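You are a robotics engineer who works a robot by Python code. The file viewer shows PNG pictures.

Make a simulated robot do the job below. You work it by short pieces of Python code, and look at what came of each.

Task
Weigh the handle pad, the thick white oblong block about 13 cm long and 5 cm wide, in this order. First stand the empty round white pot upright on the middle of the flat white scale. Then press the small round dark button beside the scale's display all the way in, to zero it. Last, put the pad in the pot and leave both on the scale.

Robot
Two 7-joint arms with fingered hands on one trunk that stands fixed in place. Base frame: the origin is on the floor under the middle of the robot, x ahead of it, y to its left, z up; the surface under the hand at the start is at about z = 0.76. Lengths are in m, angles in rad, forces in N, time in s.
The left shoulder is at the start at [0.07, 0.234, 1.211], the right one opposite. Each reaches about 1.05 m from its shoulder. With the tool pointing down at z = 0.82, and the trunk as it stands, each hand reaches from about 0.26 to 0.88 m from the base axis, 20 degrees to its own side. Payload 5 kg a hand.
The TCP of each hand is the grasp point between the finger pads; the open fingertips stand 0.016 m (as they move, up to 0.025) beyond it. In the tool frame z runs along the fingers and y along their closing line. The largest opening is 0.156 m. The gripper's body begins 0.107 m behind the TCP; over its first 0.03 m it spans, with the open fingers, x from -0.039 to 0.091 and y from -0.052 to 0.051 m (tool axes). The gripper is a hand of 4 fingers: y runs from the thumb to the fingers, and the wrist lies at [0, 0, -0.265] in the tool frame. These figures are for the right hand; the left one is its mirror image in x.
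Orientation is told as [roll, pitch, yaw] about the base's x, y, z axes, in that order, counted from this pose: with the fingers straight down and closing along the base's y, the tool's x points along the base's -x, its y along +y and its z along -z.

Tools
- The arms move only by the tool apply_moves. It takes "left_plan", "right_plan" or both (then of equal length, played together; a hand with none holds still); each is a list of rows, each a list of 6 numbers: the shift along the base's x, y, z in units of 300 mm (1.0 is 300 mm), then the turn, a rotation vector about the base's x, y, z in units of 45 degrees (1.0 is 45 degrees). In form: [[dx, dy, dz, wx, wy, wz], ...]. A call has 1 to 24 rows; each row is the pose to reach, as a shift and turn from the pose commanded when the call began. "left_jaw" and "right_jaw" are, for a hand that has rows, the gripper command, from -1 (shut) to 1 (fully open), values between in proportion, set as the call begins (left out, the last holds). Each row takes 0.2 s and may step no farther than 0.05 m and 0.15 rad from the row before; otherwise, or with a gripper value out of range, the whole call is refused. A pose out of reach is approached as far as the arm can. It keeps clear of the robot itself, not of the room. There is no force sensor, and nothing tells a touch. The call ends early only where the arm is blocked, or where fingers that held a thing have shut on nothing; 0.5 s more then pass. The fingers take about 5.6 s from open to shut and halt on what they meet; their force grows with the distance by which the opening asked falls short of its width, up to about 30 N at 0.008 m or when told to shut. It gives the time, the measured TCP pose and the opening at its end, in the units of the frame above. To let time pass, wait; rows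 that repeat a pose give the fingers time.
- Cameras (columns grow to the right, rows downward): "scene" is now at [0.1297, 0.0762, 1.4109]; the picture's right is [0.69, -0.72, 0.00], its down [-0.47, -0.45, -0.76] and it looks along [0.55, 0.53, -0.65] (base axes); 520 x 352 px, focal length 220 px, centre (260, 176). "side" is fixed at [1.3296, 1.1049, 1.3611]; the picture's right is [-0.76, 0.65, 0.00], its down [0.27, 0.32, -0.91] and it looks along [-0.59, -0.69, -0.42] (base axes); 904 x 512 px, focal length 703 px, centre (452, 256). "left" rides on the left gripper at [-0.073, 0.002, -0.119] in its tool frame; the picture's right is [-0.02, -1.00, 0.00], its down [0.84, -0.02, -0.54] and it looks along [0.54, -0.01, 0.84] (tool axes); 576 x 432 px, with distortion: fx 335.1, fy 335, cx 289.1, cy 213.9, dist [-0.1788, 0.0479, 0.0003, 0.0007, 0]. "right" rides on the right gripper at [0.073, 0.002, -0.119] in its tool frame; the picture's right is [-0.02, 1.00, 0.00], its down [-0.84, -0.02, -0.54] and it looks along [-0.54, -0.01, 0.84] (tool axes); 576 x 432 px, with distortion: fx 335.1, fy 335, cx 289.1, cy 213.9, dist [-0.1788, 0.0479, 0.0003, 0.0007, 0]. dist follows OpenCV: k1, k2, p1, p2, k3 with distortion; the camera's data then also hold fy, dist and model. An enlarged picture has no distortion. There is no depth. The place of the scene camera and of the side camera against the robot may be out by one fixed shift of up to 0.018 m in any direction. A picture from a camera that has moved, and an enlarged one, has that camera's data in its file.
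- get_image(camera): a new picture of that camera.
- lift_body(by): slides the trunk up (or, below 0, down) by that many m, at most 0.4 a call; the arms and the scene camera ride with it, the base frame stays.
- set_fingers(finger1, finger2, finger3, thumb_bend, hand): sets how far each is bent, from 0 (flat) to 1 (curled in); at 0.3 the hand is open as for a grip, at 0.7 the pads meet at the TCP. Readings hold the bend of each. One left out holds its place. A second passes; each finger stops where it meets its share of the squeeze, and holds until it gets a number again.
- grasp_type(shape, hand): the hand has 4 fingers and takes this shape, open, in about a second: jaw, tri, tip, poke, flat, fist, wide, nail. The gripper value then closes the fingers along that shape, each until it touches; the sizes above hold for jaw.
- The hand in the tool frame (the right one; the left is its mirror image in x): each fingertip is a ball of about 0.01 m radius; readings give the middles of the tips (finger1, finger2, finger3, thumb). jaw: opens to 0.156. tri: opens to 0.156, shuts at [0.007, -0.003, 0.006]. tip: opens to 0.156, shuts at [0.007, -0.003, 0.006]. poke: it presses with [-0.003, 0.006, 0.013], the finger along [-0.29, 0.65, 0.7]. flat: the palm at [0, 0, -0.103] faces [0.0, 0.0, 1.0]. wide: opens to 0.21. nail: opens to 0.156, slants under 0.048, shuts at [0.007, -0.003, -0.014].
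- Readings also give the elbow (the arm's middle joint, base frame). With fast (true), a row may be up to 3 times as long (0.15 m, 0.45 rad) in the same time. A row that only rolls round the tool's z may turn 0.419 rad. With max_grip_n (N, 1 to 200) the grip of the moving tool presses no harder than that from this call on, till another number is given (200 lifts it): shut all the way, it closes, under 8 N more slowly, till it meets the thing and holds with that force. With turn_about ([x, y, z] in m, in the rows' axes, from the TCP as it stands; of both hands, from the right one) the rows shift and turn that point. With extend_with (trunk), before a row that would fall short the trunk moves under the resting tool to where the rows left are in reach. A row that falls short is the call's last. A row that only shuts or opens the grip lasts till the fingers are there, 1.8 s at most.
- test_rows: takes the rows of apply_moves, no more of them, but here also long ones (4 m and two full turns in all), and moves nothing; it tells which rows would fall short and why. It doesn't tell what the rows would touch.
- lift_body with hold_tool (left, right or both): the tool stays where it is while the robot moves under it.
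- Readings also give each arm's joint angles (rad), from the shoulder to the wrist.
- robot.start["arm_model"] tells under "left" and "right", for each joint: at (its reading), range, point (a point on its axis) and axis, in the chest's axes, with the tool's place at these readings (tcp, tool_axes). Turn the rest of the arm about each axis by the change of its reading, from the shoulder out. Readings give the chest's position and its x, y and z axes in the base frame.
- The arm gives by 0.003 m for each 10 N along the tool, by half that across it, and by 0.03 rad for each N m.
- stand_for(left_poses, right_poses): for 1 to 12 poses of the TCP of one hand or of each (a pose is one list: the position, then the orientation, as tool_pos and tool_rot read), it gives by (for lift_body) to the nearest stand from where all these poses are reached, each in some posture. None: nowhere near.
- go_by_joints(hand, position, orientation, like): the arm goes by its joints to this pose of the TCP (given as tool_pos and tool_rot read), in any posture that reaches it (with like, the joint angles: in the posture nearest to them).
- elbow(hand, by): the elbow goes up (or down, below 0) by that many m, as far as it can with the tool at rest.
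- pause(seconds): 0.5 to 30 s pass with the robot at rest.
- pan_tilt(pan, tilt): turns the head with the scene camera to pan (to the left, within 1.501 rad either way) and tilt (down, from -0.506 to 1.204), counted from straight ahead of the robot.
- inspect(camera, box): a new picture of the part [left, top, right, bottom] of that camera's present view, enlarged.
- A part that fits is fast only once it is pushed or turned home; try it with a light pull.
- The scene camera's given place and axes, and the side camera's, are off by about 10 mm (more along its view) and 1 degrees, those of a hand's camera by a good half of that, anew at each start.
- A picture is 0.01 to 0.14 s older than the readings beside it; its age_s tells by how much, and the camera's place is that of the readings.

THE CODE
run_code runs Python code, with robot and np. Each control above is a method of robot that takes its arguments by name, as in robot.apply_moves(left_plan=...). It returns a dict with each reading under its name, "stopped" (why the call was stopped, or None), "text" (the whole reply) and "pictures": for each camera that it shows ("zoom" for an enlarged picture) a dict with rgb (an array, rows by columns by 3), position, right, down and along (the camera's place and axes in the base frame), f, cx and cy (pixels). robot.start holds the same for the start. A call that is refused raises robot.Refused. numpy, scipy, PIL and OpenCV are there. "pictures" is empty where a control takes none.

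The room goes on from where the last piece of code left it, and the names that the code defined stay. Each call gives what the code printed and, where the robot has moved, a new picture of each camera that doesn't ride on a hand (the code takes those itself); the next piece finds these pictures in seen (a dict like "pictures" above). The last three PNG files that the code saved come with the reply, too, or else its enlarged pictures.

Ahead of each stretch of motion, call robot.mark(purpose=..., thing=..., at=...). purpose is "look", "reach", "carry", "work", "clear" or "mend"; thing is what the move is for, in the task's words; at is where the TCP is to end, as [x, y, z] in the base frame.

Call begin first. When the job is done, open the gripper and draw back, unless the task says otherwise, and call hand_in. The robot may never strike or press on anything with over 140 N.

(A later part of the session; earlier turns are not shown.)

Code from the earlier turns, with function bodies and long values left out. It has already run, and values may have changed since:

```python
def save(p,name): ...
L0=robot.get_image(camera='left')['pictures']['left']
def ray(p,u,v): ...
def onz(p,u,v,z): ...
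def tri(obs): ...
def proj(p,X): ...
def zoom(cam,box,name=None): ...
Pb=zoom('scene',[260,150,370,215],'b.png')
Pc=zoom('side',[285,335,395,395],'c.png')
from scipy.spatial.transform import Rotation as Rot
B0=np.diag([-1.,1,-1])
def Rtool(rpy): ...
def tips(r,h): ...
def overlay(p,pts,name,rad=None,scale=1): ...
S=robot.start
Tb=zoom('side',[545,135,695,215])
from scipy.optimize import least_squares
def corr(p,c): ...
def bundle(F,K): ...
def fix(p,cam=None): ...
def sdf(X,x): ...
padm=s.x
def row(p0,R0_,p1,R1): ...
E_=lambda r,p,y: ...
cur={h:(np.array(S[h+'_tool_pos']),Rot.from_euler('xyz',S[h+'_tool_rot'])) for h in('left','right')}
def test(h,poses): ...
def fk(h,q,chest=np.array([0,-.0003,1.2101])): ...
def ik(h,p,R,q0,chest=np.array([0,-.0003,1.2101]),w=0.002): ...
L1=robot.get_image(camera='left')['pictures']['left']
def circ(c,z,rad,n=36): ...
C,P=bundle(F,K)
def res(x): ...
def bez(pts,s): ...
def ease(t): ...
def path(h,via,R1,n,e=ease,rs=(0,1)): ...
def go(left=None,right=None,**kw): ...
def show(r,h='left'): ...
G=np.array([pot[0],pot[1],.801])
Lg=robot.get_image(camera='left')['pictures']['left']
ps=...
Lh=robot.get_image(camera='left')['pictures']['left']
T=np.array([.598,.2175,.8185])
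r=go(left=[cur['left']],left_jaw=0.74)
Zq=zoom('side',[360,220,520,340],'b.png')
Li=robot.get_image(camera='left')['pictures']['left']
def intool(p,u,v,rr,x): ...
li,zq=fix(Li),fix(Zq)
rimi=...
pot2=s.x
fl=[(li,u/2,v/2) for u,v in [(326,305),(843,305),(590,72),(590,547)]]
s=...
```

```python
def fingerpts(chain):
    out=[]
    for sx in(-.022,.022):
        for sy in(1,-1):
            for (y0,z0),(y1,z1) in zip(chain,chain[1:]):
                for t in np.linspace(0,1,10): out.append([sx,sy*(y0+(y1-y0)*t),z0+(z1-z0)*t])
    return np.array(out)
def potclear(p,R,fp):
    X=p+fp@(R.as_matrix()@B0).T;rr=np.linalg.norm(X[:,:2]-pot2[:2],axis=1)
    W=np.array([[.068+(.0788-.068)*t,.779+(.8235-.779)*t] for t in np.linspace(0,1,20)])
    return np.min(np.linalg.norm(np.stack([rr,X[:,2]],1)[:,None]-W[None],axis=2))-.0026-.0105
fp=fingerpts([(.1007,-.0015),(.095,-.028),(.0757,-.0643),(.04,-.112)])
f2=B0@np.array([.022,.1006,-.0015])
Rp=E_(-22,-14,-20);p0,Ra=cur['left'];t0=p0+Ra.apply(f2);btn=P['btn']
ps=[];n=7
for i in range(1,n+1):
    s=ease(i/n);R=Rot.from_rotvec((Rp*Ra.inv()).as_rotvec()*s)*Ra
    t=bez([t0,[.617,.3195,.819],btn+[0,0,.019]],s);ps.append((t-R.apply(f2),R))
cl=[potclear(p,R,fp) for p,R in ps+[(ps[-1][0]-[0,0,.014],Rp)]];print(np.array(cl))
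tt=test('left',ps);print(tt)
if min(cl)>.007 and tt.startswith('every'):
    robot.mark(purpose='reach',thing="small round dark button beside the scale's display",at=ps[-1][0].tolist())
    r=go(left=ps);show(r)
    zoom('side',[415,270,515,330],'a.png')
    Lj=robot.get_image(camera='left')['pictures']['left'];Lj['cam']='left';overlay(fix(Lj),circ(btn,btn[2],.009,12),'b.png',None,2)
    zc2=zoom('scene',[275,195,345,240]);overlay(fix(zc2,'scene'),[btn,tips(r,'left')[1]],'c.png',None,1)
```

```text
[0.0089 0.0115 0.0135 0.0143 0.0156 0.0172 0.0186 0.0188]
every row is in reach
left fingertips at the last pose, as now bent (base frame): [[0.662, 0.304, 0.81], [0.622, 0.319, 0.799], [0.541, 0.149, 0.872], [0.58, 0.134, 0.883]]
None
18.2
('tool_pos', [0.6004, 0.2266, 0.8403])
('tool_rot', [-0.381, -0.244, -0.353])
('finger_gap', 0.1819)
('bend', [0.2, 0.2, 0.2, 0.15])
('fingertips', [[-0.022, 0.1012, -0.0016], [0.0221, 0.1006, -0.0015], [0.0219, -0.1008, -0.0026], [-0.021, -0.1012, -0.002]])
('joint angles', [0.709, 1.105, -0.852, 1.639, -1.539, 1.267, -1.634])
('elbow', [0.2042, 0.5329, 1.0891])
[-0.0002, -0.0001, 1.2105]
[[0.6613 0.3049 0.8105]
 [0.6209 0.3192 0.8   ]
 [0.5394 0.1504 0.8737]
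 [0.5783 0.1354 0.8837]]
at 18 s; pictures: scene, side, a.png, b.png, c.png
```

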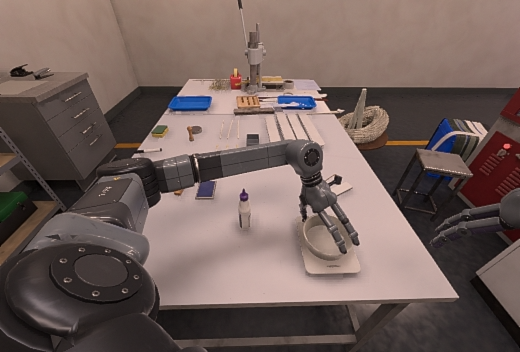

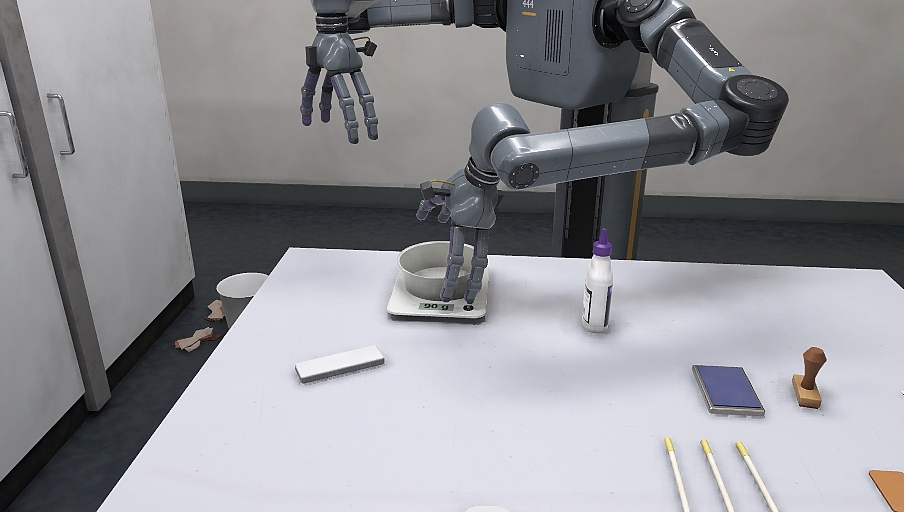

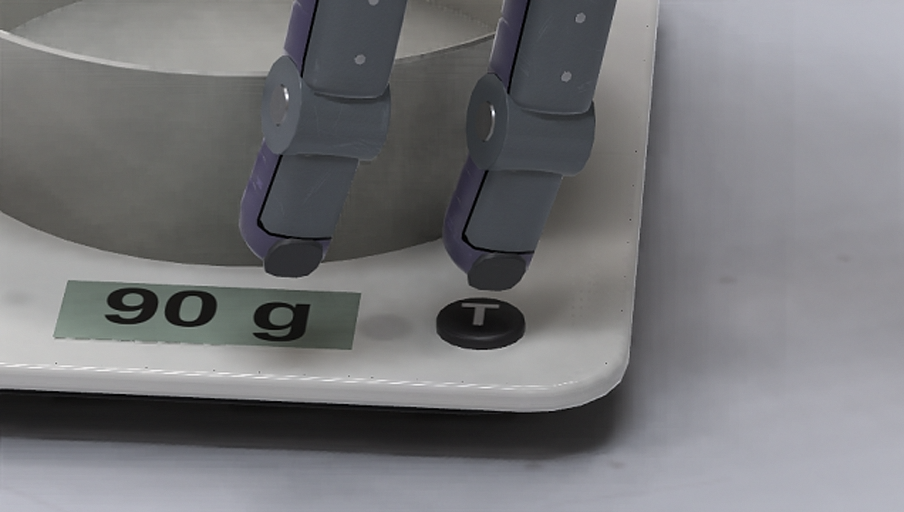

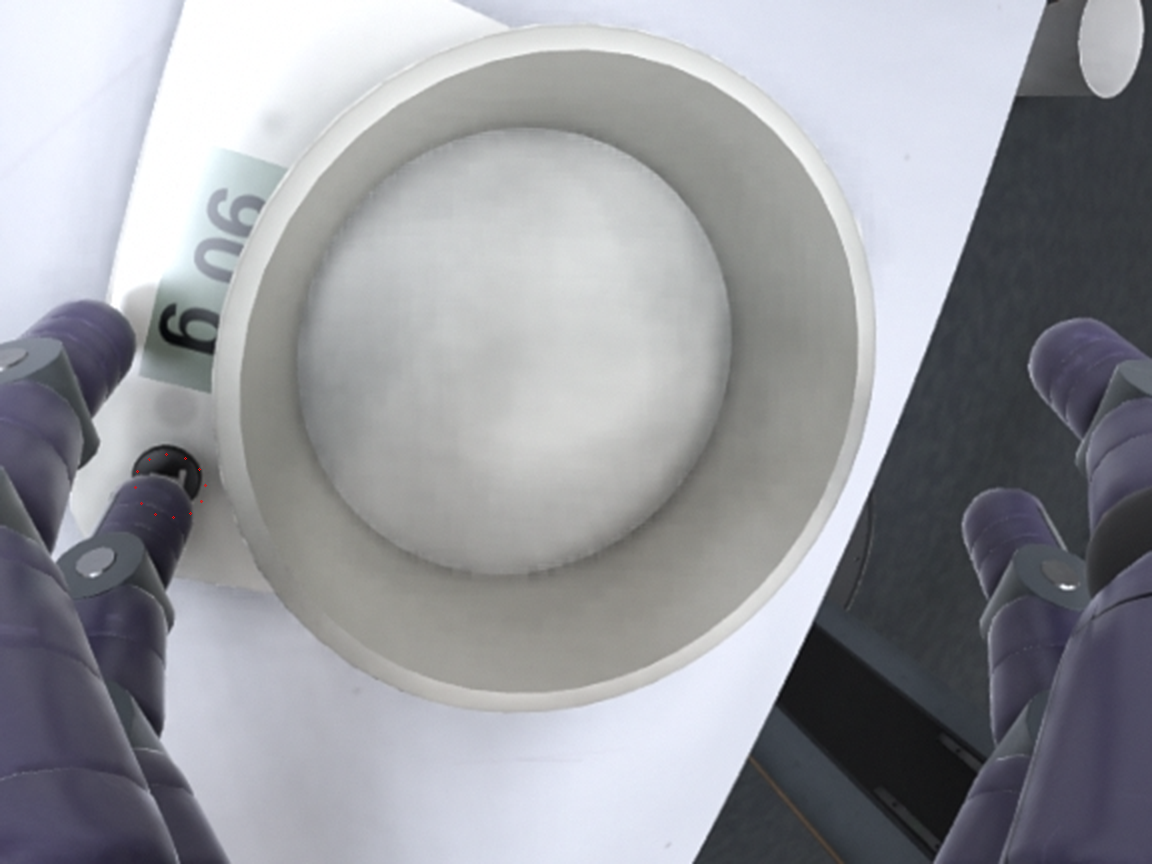

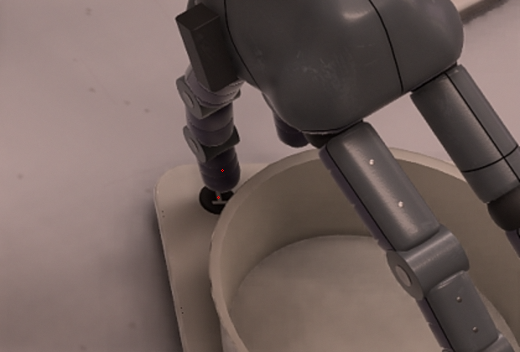

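```python
tgt=cur['left'][0]+[.002,-.001,-.0145]
robot.mark(purpose='work',thing="small round dark button beside the scale's display",at=tgt.tolist())
p0=cur['left'][0]
r=go(left=[(p0+[.0015,-.0008,-.005],Rp),(p0+[.002,-.001,-.0095],Rp),(p0+[.002,-.001,-.0125],Rp),(tgt,Rp)]);show(r)
zoom('side',[415,270,515,330],'a.png')
zoom('side',[448,296,488,320],'b.png')
```

```text
None
19.2
('tool_pos', [0.6036, 0.2246, 0.8274])
('tool_rot', [-0.368, -0.247, -0.354])
('finger_gap', 0.1819)
('bend', [0.2, 0.2, 0.2, 0.15])
('fingertips', [[-0.022, 0.1012, -0.0016], [0.0221, 0.1006, -0.0015], [0.0219, -0.1008, -0.0026], [-0.021, -0.1012, -0.002]])
('joint angles', [0.707, 1.089, -0.862, 1.625, -1.566, 1.255, -1.632])
('elbow', [0.2098, 0.5322, 1.0819])
[-0.0008, -0.0013, 1.2104]
[[0.6645 0.3034 0.7989]
 [0.6242 0.3176 0.7883]
 [0.5425 0.1479 0.8596]
 [0.5814 0.1329 0.8696]]
at 19 s; pictures: scene, side, a.png, b.png
```

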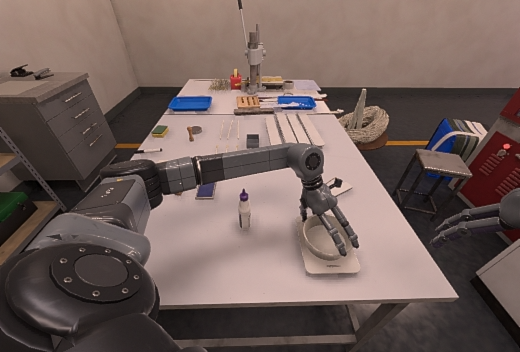

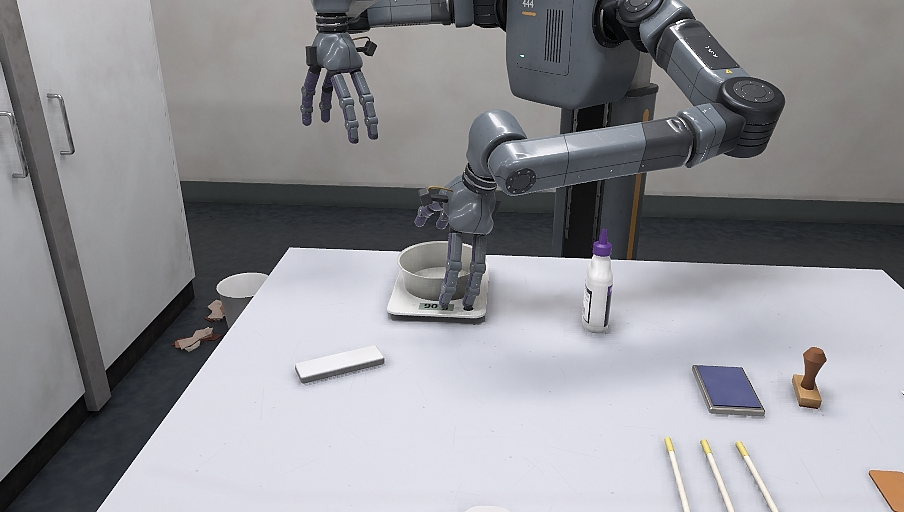

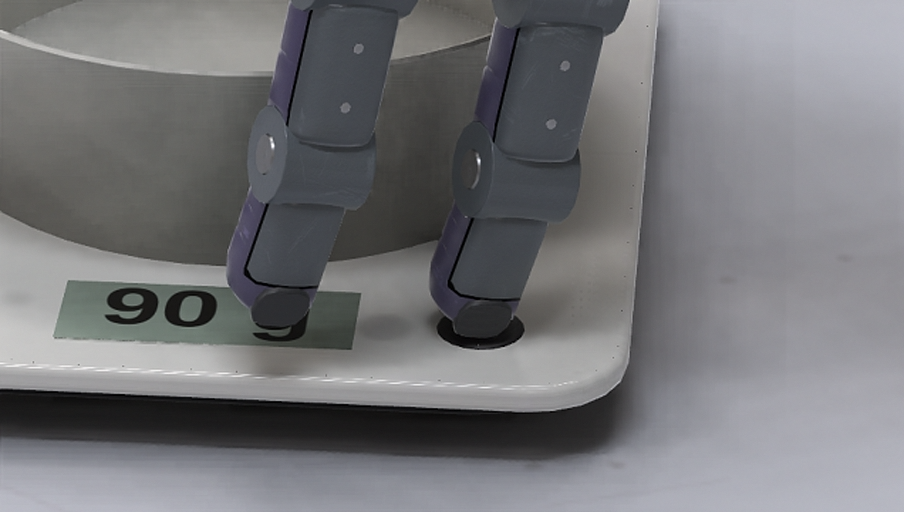

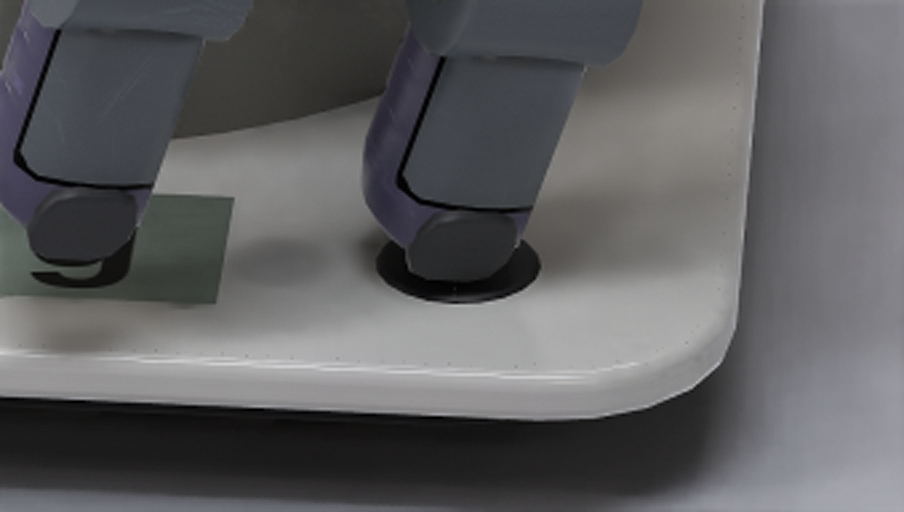

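```python
tgt=cur['left'][0]+[0,0,-.002]
robot.mark(purpose='work',thing="small round dark button beside the scale's display",at=tgt.tolist())
r=go(left=[(tgt,Rp)]);show(r)
zoom('side',[415,270,515,330],'a.png')
zoom('side',[448,296,488,320],'b.png')
```

```text
None
19.6
('tool_pos', [0.6038, 0.2243, 0.8271])
('tool_rot', [-0.365, -0.245, -0.35])
('finger_gap', 0.1819)
('bend', [0.2, 0.2, 0.2, 0.15])
('fingertips', [[-0.022, 0.1012, -0.0016], [0.0221, 0.1006, -0.0015], [0.0219, -0.1008, -0.0026], [-0.021, -0.1012, -0.002]])
('joint angles', [0.707, 1.087, -0.864, 1.625, -1.569, 1.255, -1.627])
('elbow', [0.208, 0.5319, 1.0833])
[-0.0009, -0.0013, 1.2103]
[[0.6644 0.3034 0.7988]
 [0.6239 0.3176 0.7883]
 [0.5431 0.1472 0.8591]
 [0.5821 0.1323 0.8691]]
at 20 s; pictures: scene, side, a.png, b.png
```

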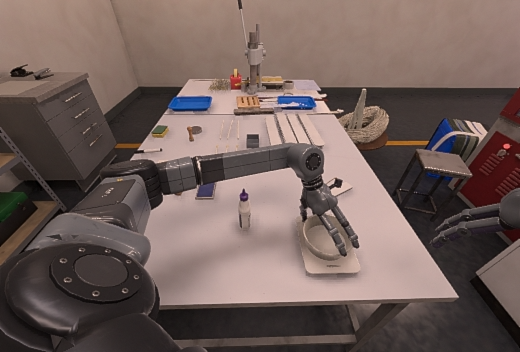

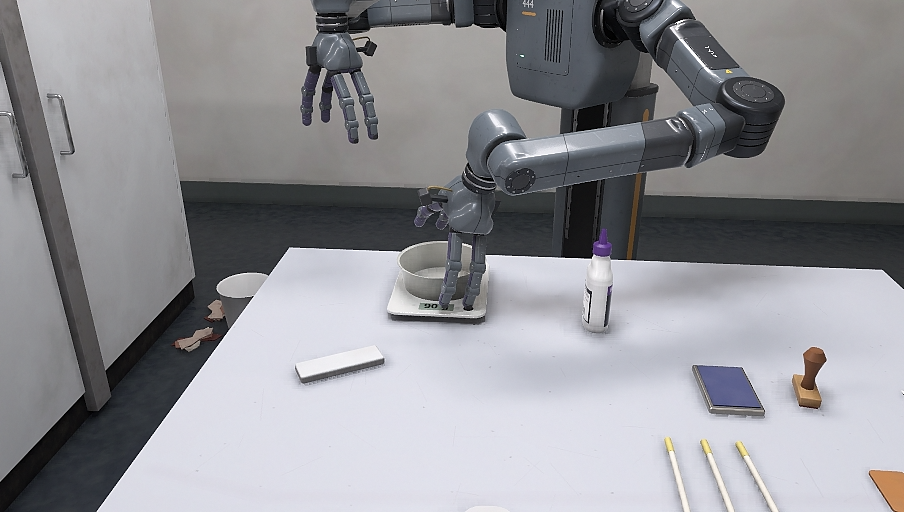

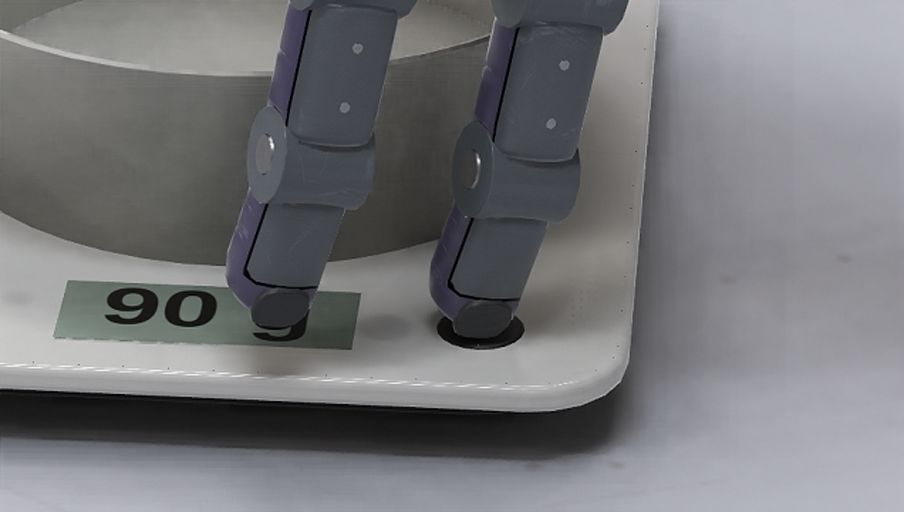

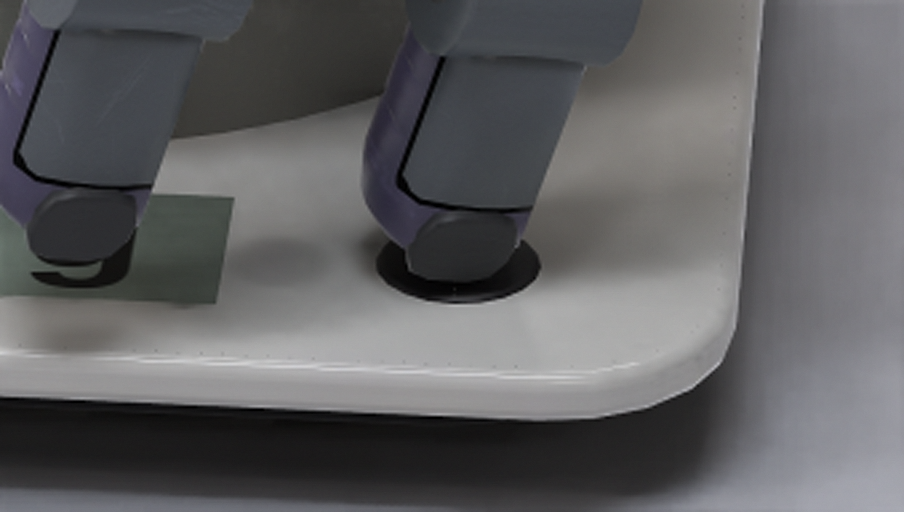

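```python
tgt=cur['left'][0]+[0.003,0.003,.045]
robot.mark(purpose='clear',thing="small round dark button beside the scale's display",at=tgt.tolist())
r=go(left=path('left',[cur['left'][0]+[0,0,.02],tgt],Rp,4));show(r)
zoom('side',[380,240,520,330],'a.png')
```

```text
None
20.7
('tool_pos', [0.6067, 0.2293, 0.8667])
('tool_rot', [-0.383, -0.245, -0.35])
('finger_gap', 0.1826)
('bend', [0.2, 0.2, 0.2, 0.15])
('fingertips', [[-0.022, 0.1012, -0.0016], [0.0221, 0.1006, -0.0015], [0.0219, -0.1008, -0.0026], [-0.021, -0.1012, -0.002]])
('joint angles', [0.744, 1.107, -0.833, 1.639, -1.524, 1.316, -1.618])
('elbow', [0.208, 0.5367, 1.0946])
[0.0007, 0.0001, 1.2102]
[[0.6674 0.3077 0.8368]
 [0.627  0.3218 0.8262]
 [0.5459 0.153  0.9003]
 [0.5849 0.1381 0.9103]]
at 21 s; pictures: scene, side, a.png
```

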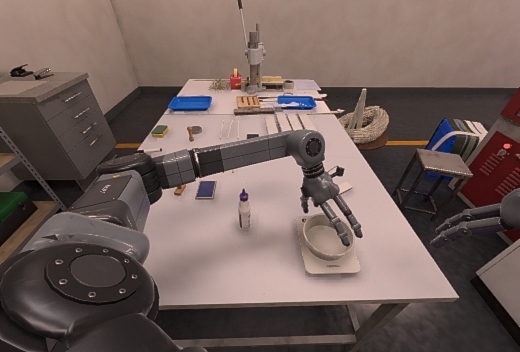

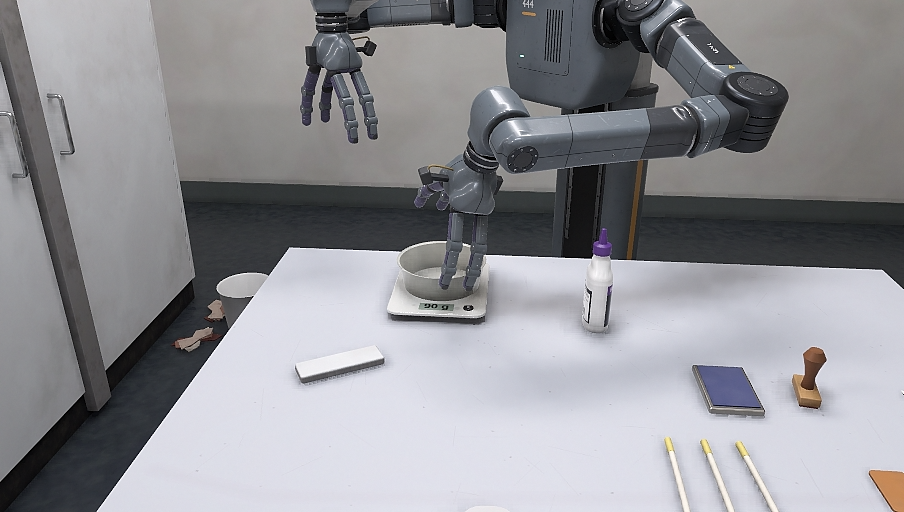

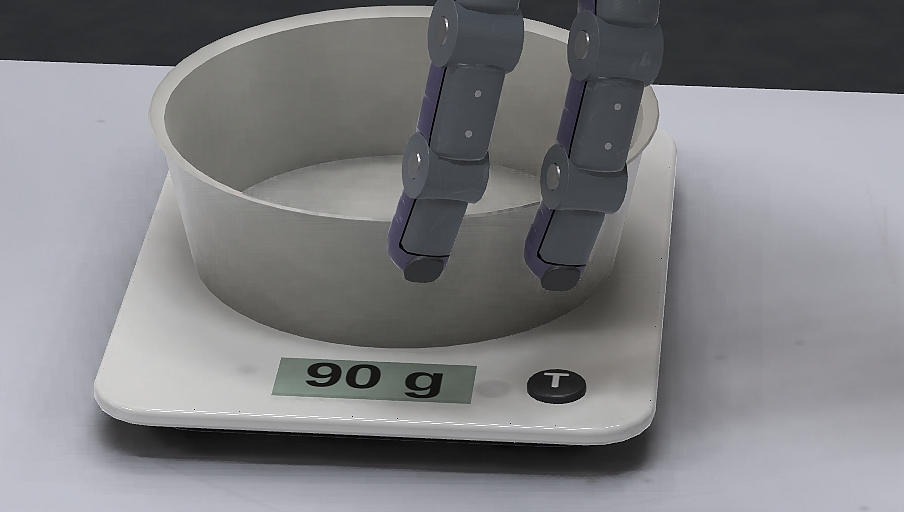

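```python
r=robot.pause(seconds=1.5)
zoom('side',[380,240,520,330],'a.png')
```

```text
at 22 s; pictures: scene, side, a.png
```

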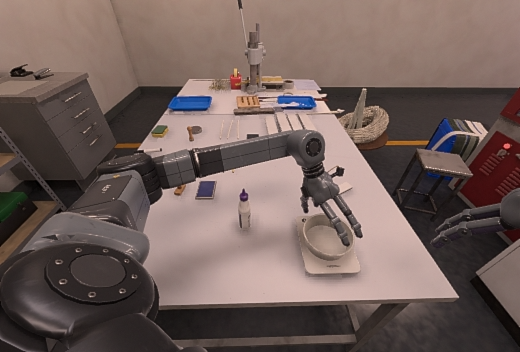

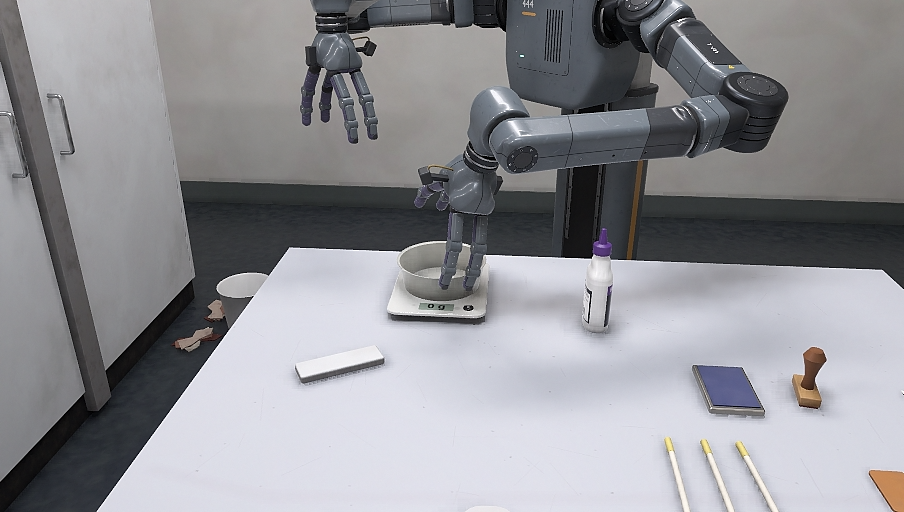

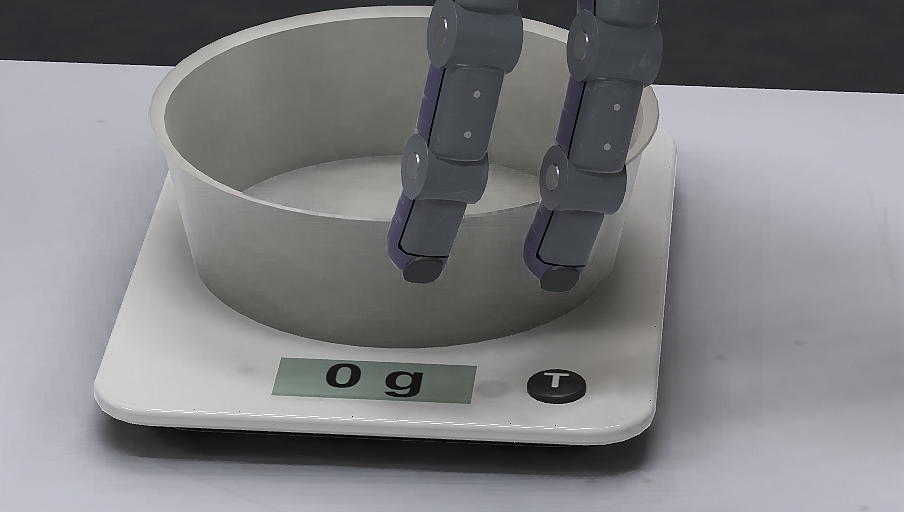

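```python
sil=[(fix(Pc),u,v) for u,v in [(150,228),(400,169),(700,99),(738,94),(765,118),(800,170),(817,215),(812,245),(700,275),(400,348),(200,398),(147,409),(118,365),(95,322),(82,275),(90,245)]]+[(fix(Pb),u,v) for u,v in [(330,208),(390,180),(425,184),(439,201),(410,217),(360,243),(338,254),(320,241),(306,225)]]+[(fix(L1),u/2,v/2) for u,v in [(1112,2),(1060,95),(1000,100),(970,30)]]
RR=[ray(*o) for o in sil]
def padres(x):
    r=[]
    for o,d in RR:
        t0=(0.767-o[2])/d[2];T=np.linspace(t0-.05,t0+.05,801)
        r.append(sdf(o+T[:,None]*d,x).min())
    return np.array(r)*1000
s=least_squares(padres,padm,x_scale=.01);padm=s.x;print(padm,np.abs(s.fun).max())
yaw=np.degrees(padm[2]);ax=np.array([np.cos(padm[2]),np.sin(padm[2]),0])
for lean in (4,5,6,7,8,9,10):
  for off in (0,.008):
    R=E_(0,-lean,yaw);c=np.array([padm[0],padm[1],.7712+.022*np.sin(np.radians(lean))])-off*ax
    g=c-R.apply([0,0,-.0135])
    print(lean,off,g,test('left',[([.75,.29,.87],R),(g+[-.005,0,.04],R),(g,R)]).split('\n')[0])
```

```text
[ 0.8734  0.3099 -0.2705  0.13    0.0405  0.0136  0.0032] 1.2735629688813777
4 0 [0.8725 0.3102 0.7862] left hand would fall short: row 2, 3 (row 2: joint 4 at its end (1 is at the shoulder); short by 0.017 m and 0.0 rad; the last pose is in reach with the trunk moved by -0.15 m; with extend_with the robot looks for a place from which the rows are in reach)
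4 0.008 [0.8648 0.3123 0.7862] left hand would fall short: row 2, 3 (row 2: the arm is stretched; short by 0.01 m and 0.0 rad; the last pose is in reach with the trunk moved by -0.1 m; with extend_with the robot looks for a place from which the rows are in reach)
5 0 [0.8723 0.3102 0.7866] left hand would fall short: row 2, 3 (row 2: the arm is stretched; short by 0.012 m and 0.0 rad; the last pose is in reach with the trunk moved by -0.1 m; with extend_with the robot looks for a place from which the rows are in reach)
5 0.008 [0.8646 0.3124 0.7866] left hand would fall short: row 2, 3 (row 2: joint 4 at its end (1 is at the shoulder); short by 0.005 m and 0.0 rad; the last pose is in reach with the trunk moved by -0.05 m; with extend_with the robot looks for a place from which the rows are in reach)
6 0 [0.8721 0.3103 0.7869] left hand would fall short: row 2, 3 (row 2: joint 4 at its end (1 is at the shoulder); short by 0.008 m and 0.0 rad; the last pose is in reach with the trunk moved by -0.05 m; with extend_with the robot looks for a place from which the rows are in reach)
6 0.008 [0.8644 0.3124 0.7869] left hand would fall short: row 3 (row 3: joint 4 at its end (1 is at the shoulder); short by 0.039 m and 0.0 rad; the last pose is in reach with the trunk moved by -0.05 m; with extend_with the robot looks for a place from which the rows are in reach)
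7 0 [0.8718 0.3103 0.7873] left hand would fall short: row 2, 3 (row 2: joint 4 at its end (1 is at the shoulder); short by 0.003 m and 0.0 rad; the last pose is in reach with the trunk moved by -0.05 m; with extend_with the robot looks for a place from which the rows are in reach)
7 0.008 [0.8641 0.3125 0.7873] left hand would fall short: row 3 (row 3: the arm is stretched; short by 0.021 m and 0.0 rad; another posture of the arm reaches the last pose; with extend_with the robot looks for a place from which the rows are in reach)
8 0 [0.8716 0.3104 0.7876] left hand would fall short: row 3 (row 3: joint 5 at its end (1 is at the shoulder); short by 0.027 m and 0.0 rad; another posture of the arm reaches the last pose; with extend_with the robot looks for a place from which the rows are in reach)
8 0.008 [0.8639 0.3125 0.7876] every row is in reach
9 0 [0.8714 0.3105 0.788 ] left hand would fall short: row 3 (row 3: the arm is stretched; short by 0.018 m and 0.0 rad; another posture of the arm reaches the last pose; with extend_with the robot looks for a place from which the rows are in reach)
9 0.008 [0.8637 0.3126 0.788 ] every row is in reach
10 0 [0.8712 0.3105 0.7883] every row is in reach
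10 0.008 [0.8635 0.3127 0.7883] every row is in reach
at 22 s; pictures: scene, side
```

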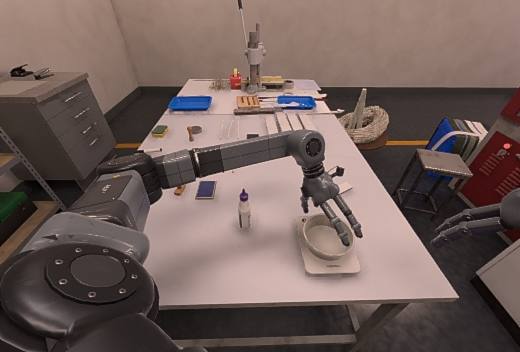

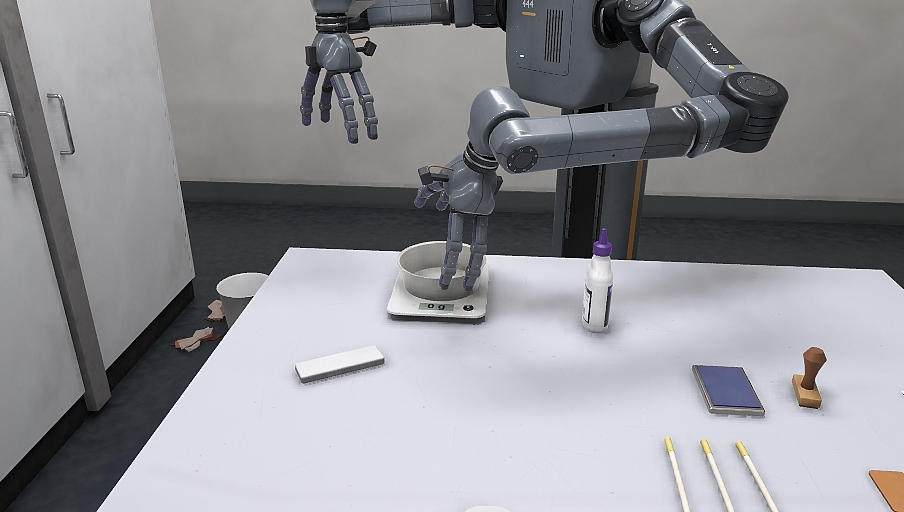

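```python
lean=6;Rg=E_(0,-lean,yaw)
cpad=np.array([padm[0],padm[1],.7708+.022*np.sin(np.radians(lean))])-.007*ax
Gp=cpad-Rg.apply([0,0,-.0135]);print(Gp)
H=Gp-.012*ax;H[2]=.905
p0=cur['left'][0]
ps=path('left',[p0+[.02,.015,.035],[.76,.30,.91],H],Rg,14,rs=(0,.9))
fp3=fingerpts([(.088,.006),(.085,-.021),(.071,-.0587),(.04,-.112)])
print(np.array([potclear(p,R,fp3) for p,R in ps]));tt=test('left',ps);print(tt)
if tt.startswith('every'):
    robot.mark(purpose='reach',thing='handle pad',at=Gp.tolist())
    r=go(left=ps,left_jaw=-0.38);show(r)
    r=robot.lift_body(by=-0.085);show(r)
    cur['left']=(cur['left'][0]-[0,0,.085],Rg);cur['right']=(cur['right'][0]-[0,0,.085],cur['right'][1])
    Lk=robot.get_image(camera='left')['pictures']['left'];Lk['cam']='left'
    def padpts(m,z): 
        Rz=Rot.from_euler('z',m[2]);return [np.array([m[0],m[1],z])+Rz.apply([a*m[3]/2,b*m[4]/2,0]) for a in np.linspace(-1,1,7) for b in(-1,0,1)]
    overlay(fix(Lk),padpts(padm,.772),'a.png',None,2)
    Zk=zoom('side',[260,290,430,400],'b.png');Zk['cam']='side'
```

```text
[0.8653 0.3121 0.7865]
[0.0078 0.0163 0.028  0.0428 0.0606 0.0774 0.0723 0.0699 0.0745 0.0859
 0.1007 0.1159 0.1298 0.1403]
every row is in reach
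left fingertips at the last pose, as now bent (base frame): [[0.902, 0.407, 0.909], [0.859, 0.419, 0.905], [0.806, 0.224, 0.905], [0.848, 0.212, 0.909]]
None
25.5
('tool_pos', [0.8541, 0.3153, 0.9071])
('tool_rot', [-0.002, -0.1, -0.272])
('finger_gap', 0.0648)
('bend', [0.53, 0.53, 0.53, 0.53])
('fingertips', [[-0.0214, 0.0416, 0.0069], [0.0224, 0.042, 0.0079], [0.0223, -0.0425, 0.0073], [-0.022, -0.0416, 0.0067]])
('joint angles', [1.403, 0.386, -1.026, 0.38, -2.039, 1.503, -1.899])
('elbow', [0.4024, 0.3389, 1.1725])
[0.0009, -0.0002, 1.2102]
[[0.8865 0.3494 0.9023]
 [0.8447 0.3615 0.8969]
 [0.822  0.2801 0.8977]
 [0.8646 0.2692 0.9027]]
None
27.0
('tool_pos', [0.8538, 0.3165, 0.8216])
('tool_rot', [-0.003, -0.103, -0.272])
('finger_gap', 0.0649)
('bend', [0.53, 0.53, 0.53, 0.53])
('fingertips', [[-0.0214, 0.0416, 0.0069], [0.0224, 0.042, 0.0079], [0.0223, -0.0425, 0.0073], [-0.022, -0.0416, 0.0067]])
('joint angles', [1.382, 0.387, -0.955, 0.401, -2.105, 1.513, -1.895])
('elbow', [0.4022, 0.3408, 1.0845])
[-0.0, 0.0005, 1.1267]
[[0.8862 0.3506 0.8168]
 [0.8444 0.3627 0.8113]
 [0.8217 0.2813 0.8122]
 [0.8643 0.2703 0.8173]]
at 27 s; pictures: scene, side, a.png, b.png
```

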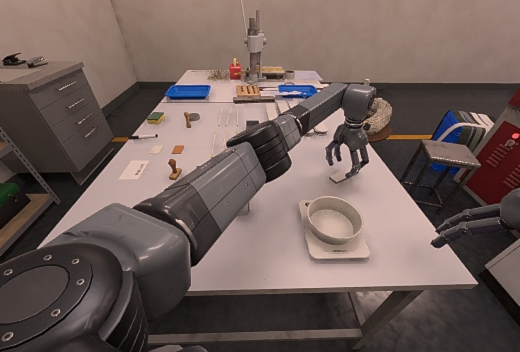

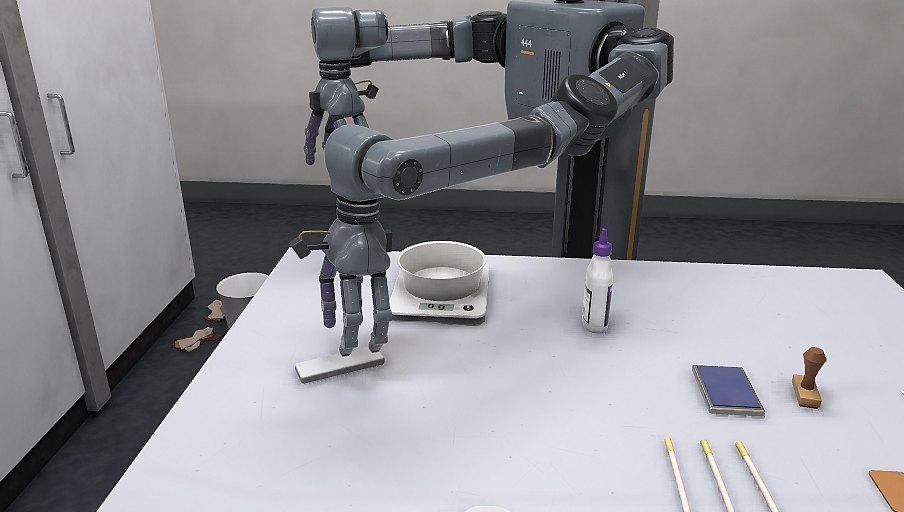

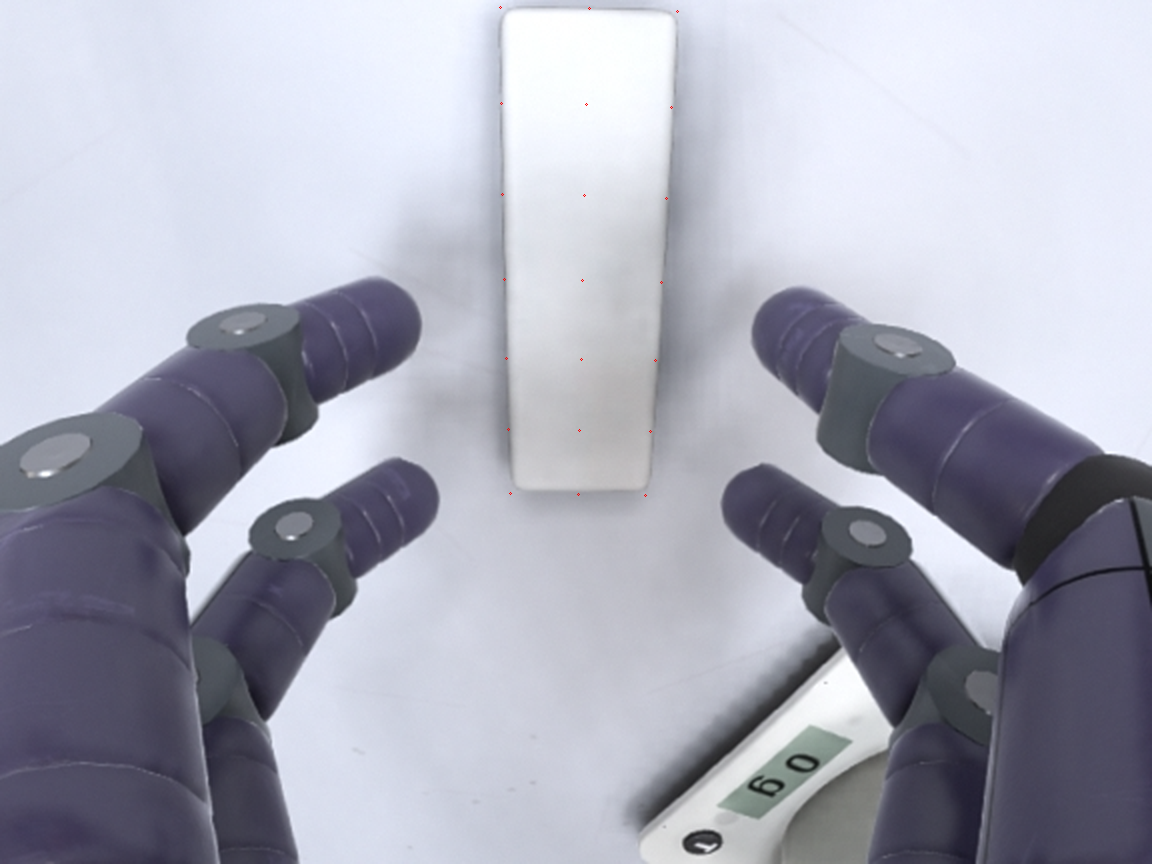

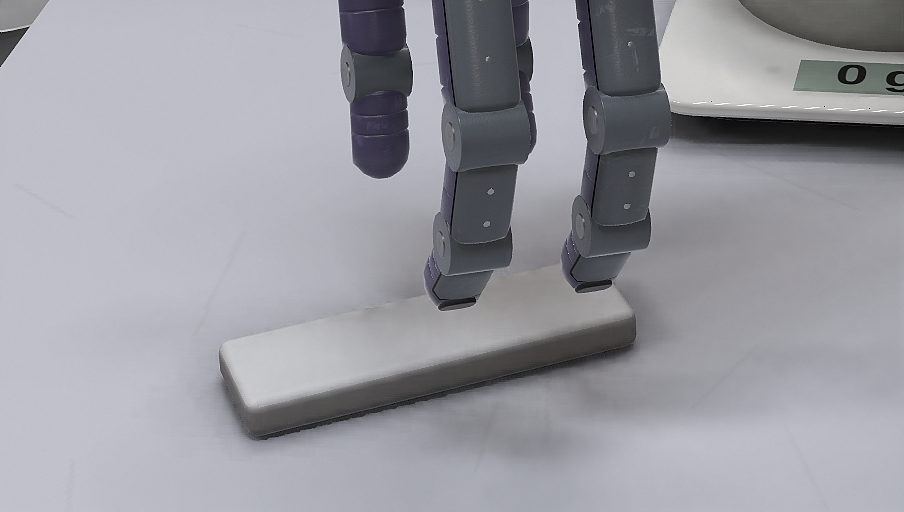

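```python
print(intool(Lk,293/2,526/2,r,.011),intool(Lk,243/2,322/2,r,-.033),intool(Lk,54/2,453/2,r,-.034),intool(Lk,897/2,345/2,r,-.033),intool(Lk,868/2,532/2,r,.011))
lk=fix(Lk)
print([onz(lk,u/2,v/2,.7715) for u,v in[(589,8),(581,491),(504,200),(667,200)]])
print(test('left',[(Gp-[0,0,.007],Rg)]))
print(test('left',[(Gp-[0,0,.007]+.004*ax,Rg)]))
```

```text
[ 0.011   0.0564 -0.0158] [-0.033   0.0558 -0.0158] [-0.034   0.0628 -0.0555] [-0.033  -0.0504 -0.02  ] [ 0.011  -0.0591 -0.0147]
[array([0.9362, 0.2925, 0.7715]), array([0.8116, 0.3261, 0.7715]), array([0.8984, 0.3238, 0.7715]), array([0.8883, 0.2845, 0.7715])]
every row is in reach
left fingertips at the last pose, as now bent (base frame): [[0.899, 0.347, 0.777], [0.856, 0.358, 0.771], [0.834, 0.277, 0.771], [0.876, 0.266, 0.777]]
left hand would fall short: row 1 (row 1: joint 4 at its end (1 is at the shoulder); short by 0.01 m and 0.0 rad; another posture of the arm reaches the last pose; with extend_with the robot looks for a place from which the rows are in reach)
left fingertips at the last pose, as now bent (base frame): [[0.902, 0.346, 0.777], [0.86, 0.357, 0.771], [0.838, 0.276, 0.771], [0.88, 0.265, 0.777]]
at 27 s; pictures: scene, side
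```

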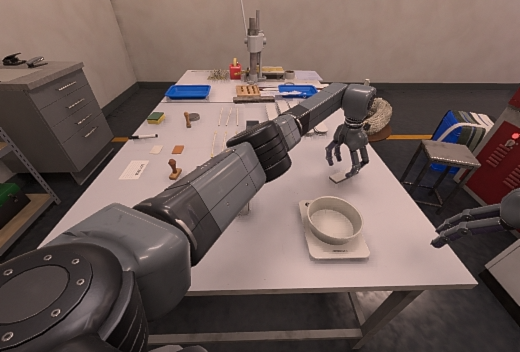

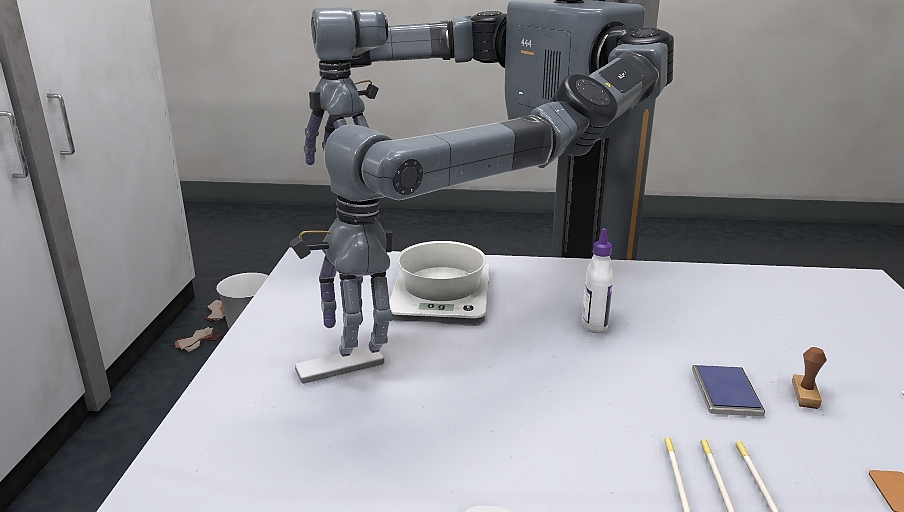

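```python
cur['left']=(cur['left'][0]+[0,0,.0017],cur['left'][1])
lean=7.5;Rg=E_(0,-lean,yaw)
cpad=np.array([.8737,.3095,.7704+.022*np.sin(np.radians(lean))])-.004*ax
Gp=cpad-Rg.apply([0,0,-.0073]);print(Gp)
ps=path('left',[Gp+[-.001,0,.018],Gp],Rg,5,rs=(0,.7))
tt=test('left',ps);print(tt)
if tt.startswith('every'):
    robot.mark(purpose='reach',thing='handle pad',at=Gp.tolist())
    r=go(left=ps);show(r)
    if not r['stopped'] and tips(r,'left')[1:3,2].mean()<.7718:
        r=go(left=[cur['left']],left_jaw=-1,max_grip_n=12);show(r)
    Lm=robot.get_image(camera='left')['pictures']['left'];Lm['cam']='left';overlay(Lm,[],'a.png',None,2)
    zoom('side',[275,320,405,400],'b.png')
```

```text
[0.8689 0.3108 0.7805]
every row is in reach
left fingertips at the last pose, as now bent (base frame): [[0.902, 0.345, 0.776], [0.86, 0.357, 0.77], [0.838, 0.276, 0.77], [0.88, 0.264, 0.776]]
None
28.5
('tool_pos', [0.8692, 0.3095, 0.7804])
('tool_rot', [0.002, -0.131, -0.27])
('finger_gap', 0.0653)
('bend', [0.53, 0.53, 0.53, 0.53])
('fingertips', [[-0.0214, 0.0416, 0.0069], [0.0212, 0.0429, 0.0058], [0.0215, -0.0414, 0.0062], [-0.022, -0.0416, 0.0067]])
('joint angles', [1.405, 0.267, -0.946, 0.157, -2.115, 1.379, -1.99])
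('elbow', [0.4145, 0.2999, 1.0865])
[0.0002, 0.0005, 1.1267]
[[0.9016 0.3437 0.7764]
 [0.8611 0.3563 0.772 ]
 [0.8384 0.2751 0.7714]
 [0.88   0.2634 0.7765]]
None
30.3
('tool_pos', [0.8692, 0.31, 0.7813])
('tool_rot', [0.004, -0.133, -0.272])
('finger_gap', 0.0354)
('bend', [0.61, 0.6, 0.61, 0.61])
('fingertips', [[-0.0222, 0.0276, 0.0065], [0.0222, 0.0285, 0.0065], [0.022, -0.0272, 0.006], [-0.0217, -0.0258, 0.0059]])
('joint angles', [1.403, 0.269, -0.946, 0.162, -2.115, 1.377, -1.988])
('elbow', [0.4127, 0.3, 1.0882])
[0.0004, 0.0004, 1.1265]
[[0.8986 0.3305 0.7779]
 [0.8565 0.3432 0.772 ]
 [0.8417 0.2895 0.7723]
 [0.8838 0.2792 0.7782]]
at 30 s; pictures: scene, side, a.png, b.png
```

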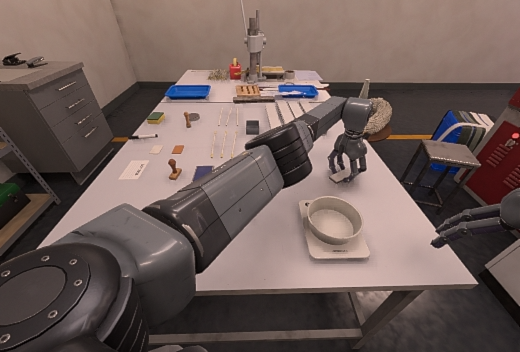

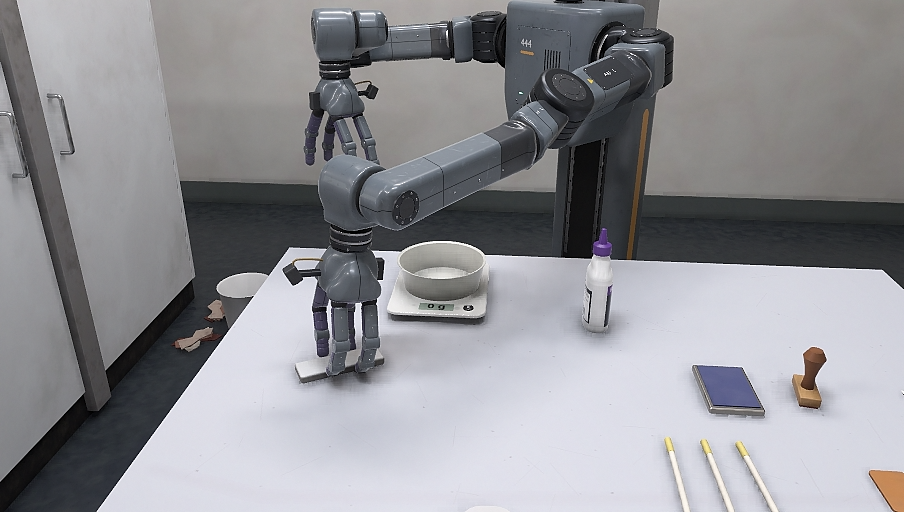

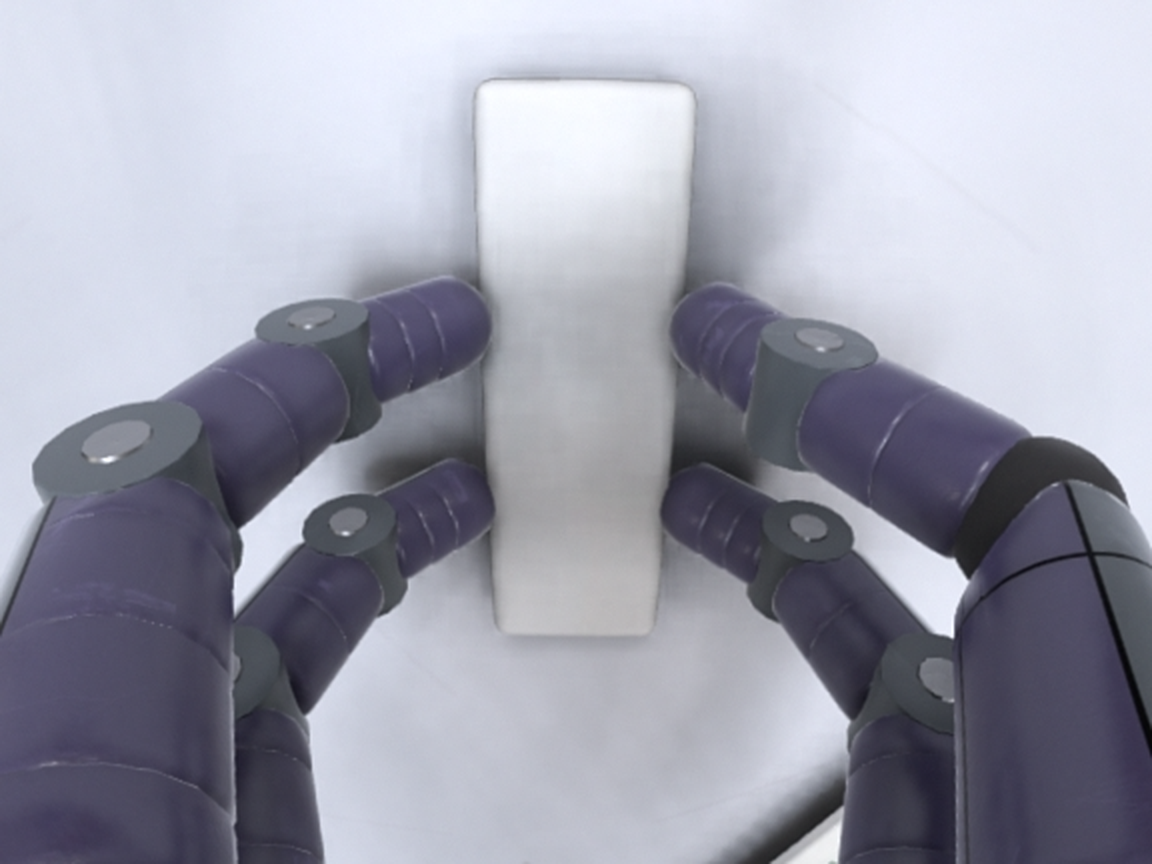

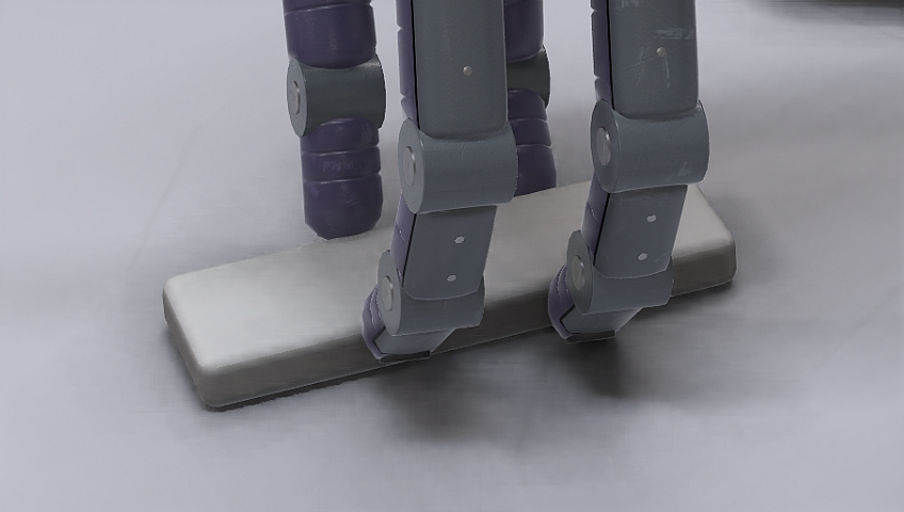

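```python
rg=r
robot.mark(purpose='carry',thing='handle pad',at=[.593,.2165,.803])
r=go(left=path('left',[Gp+[0,0,.008],Gp+[-.003,0,.02]],Rg,3,e=lambda t:t**1.4));show(r)
Ln=robot.get_image(camera='left')['pictures']['left'];Ln['cam']='left';overlay(Ln,[],'a.png',None,2)
zoom('side',[275,320,405,400],'b.png')
```

```text
None
31.5
('tool_pos', [0.8662, 0.3105, 0.7995])
('tool_rot', [0.004, -0.131, -0.27])
('finger_gap', 0.0326)
('bend', [0.64, 0.61, 0.61, 0.63])
('fingertips', [[-0.0212, 0.0214, 0.005], [0.0219, 0.028, 0.0059], [0.022, -0.0272, 0.006], [-0.022, -0.0197, 0.0043]])
('joint angles', [1.381, 0.342, -0.96, 0.316, -2.101, 1.436, -1.923])
('elbow', [0.4083, 0.3257, 1.082])
[0.0007, -0.0004, 1.1266]
[[0.8928 0.3254 0.7974]
 [0.8535 0.3431 0.7909]
 [0.8387 0.2899 0.7906]
 [0.8825 0.2856 0.798 ]]
at 32 s; pictures: scene, side, a.png, b.png
```

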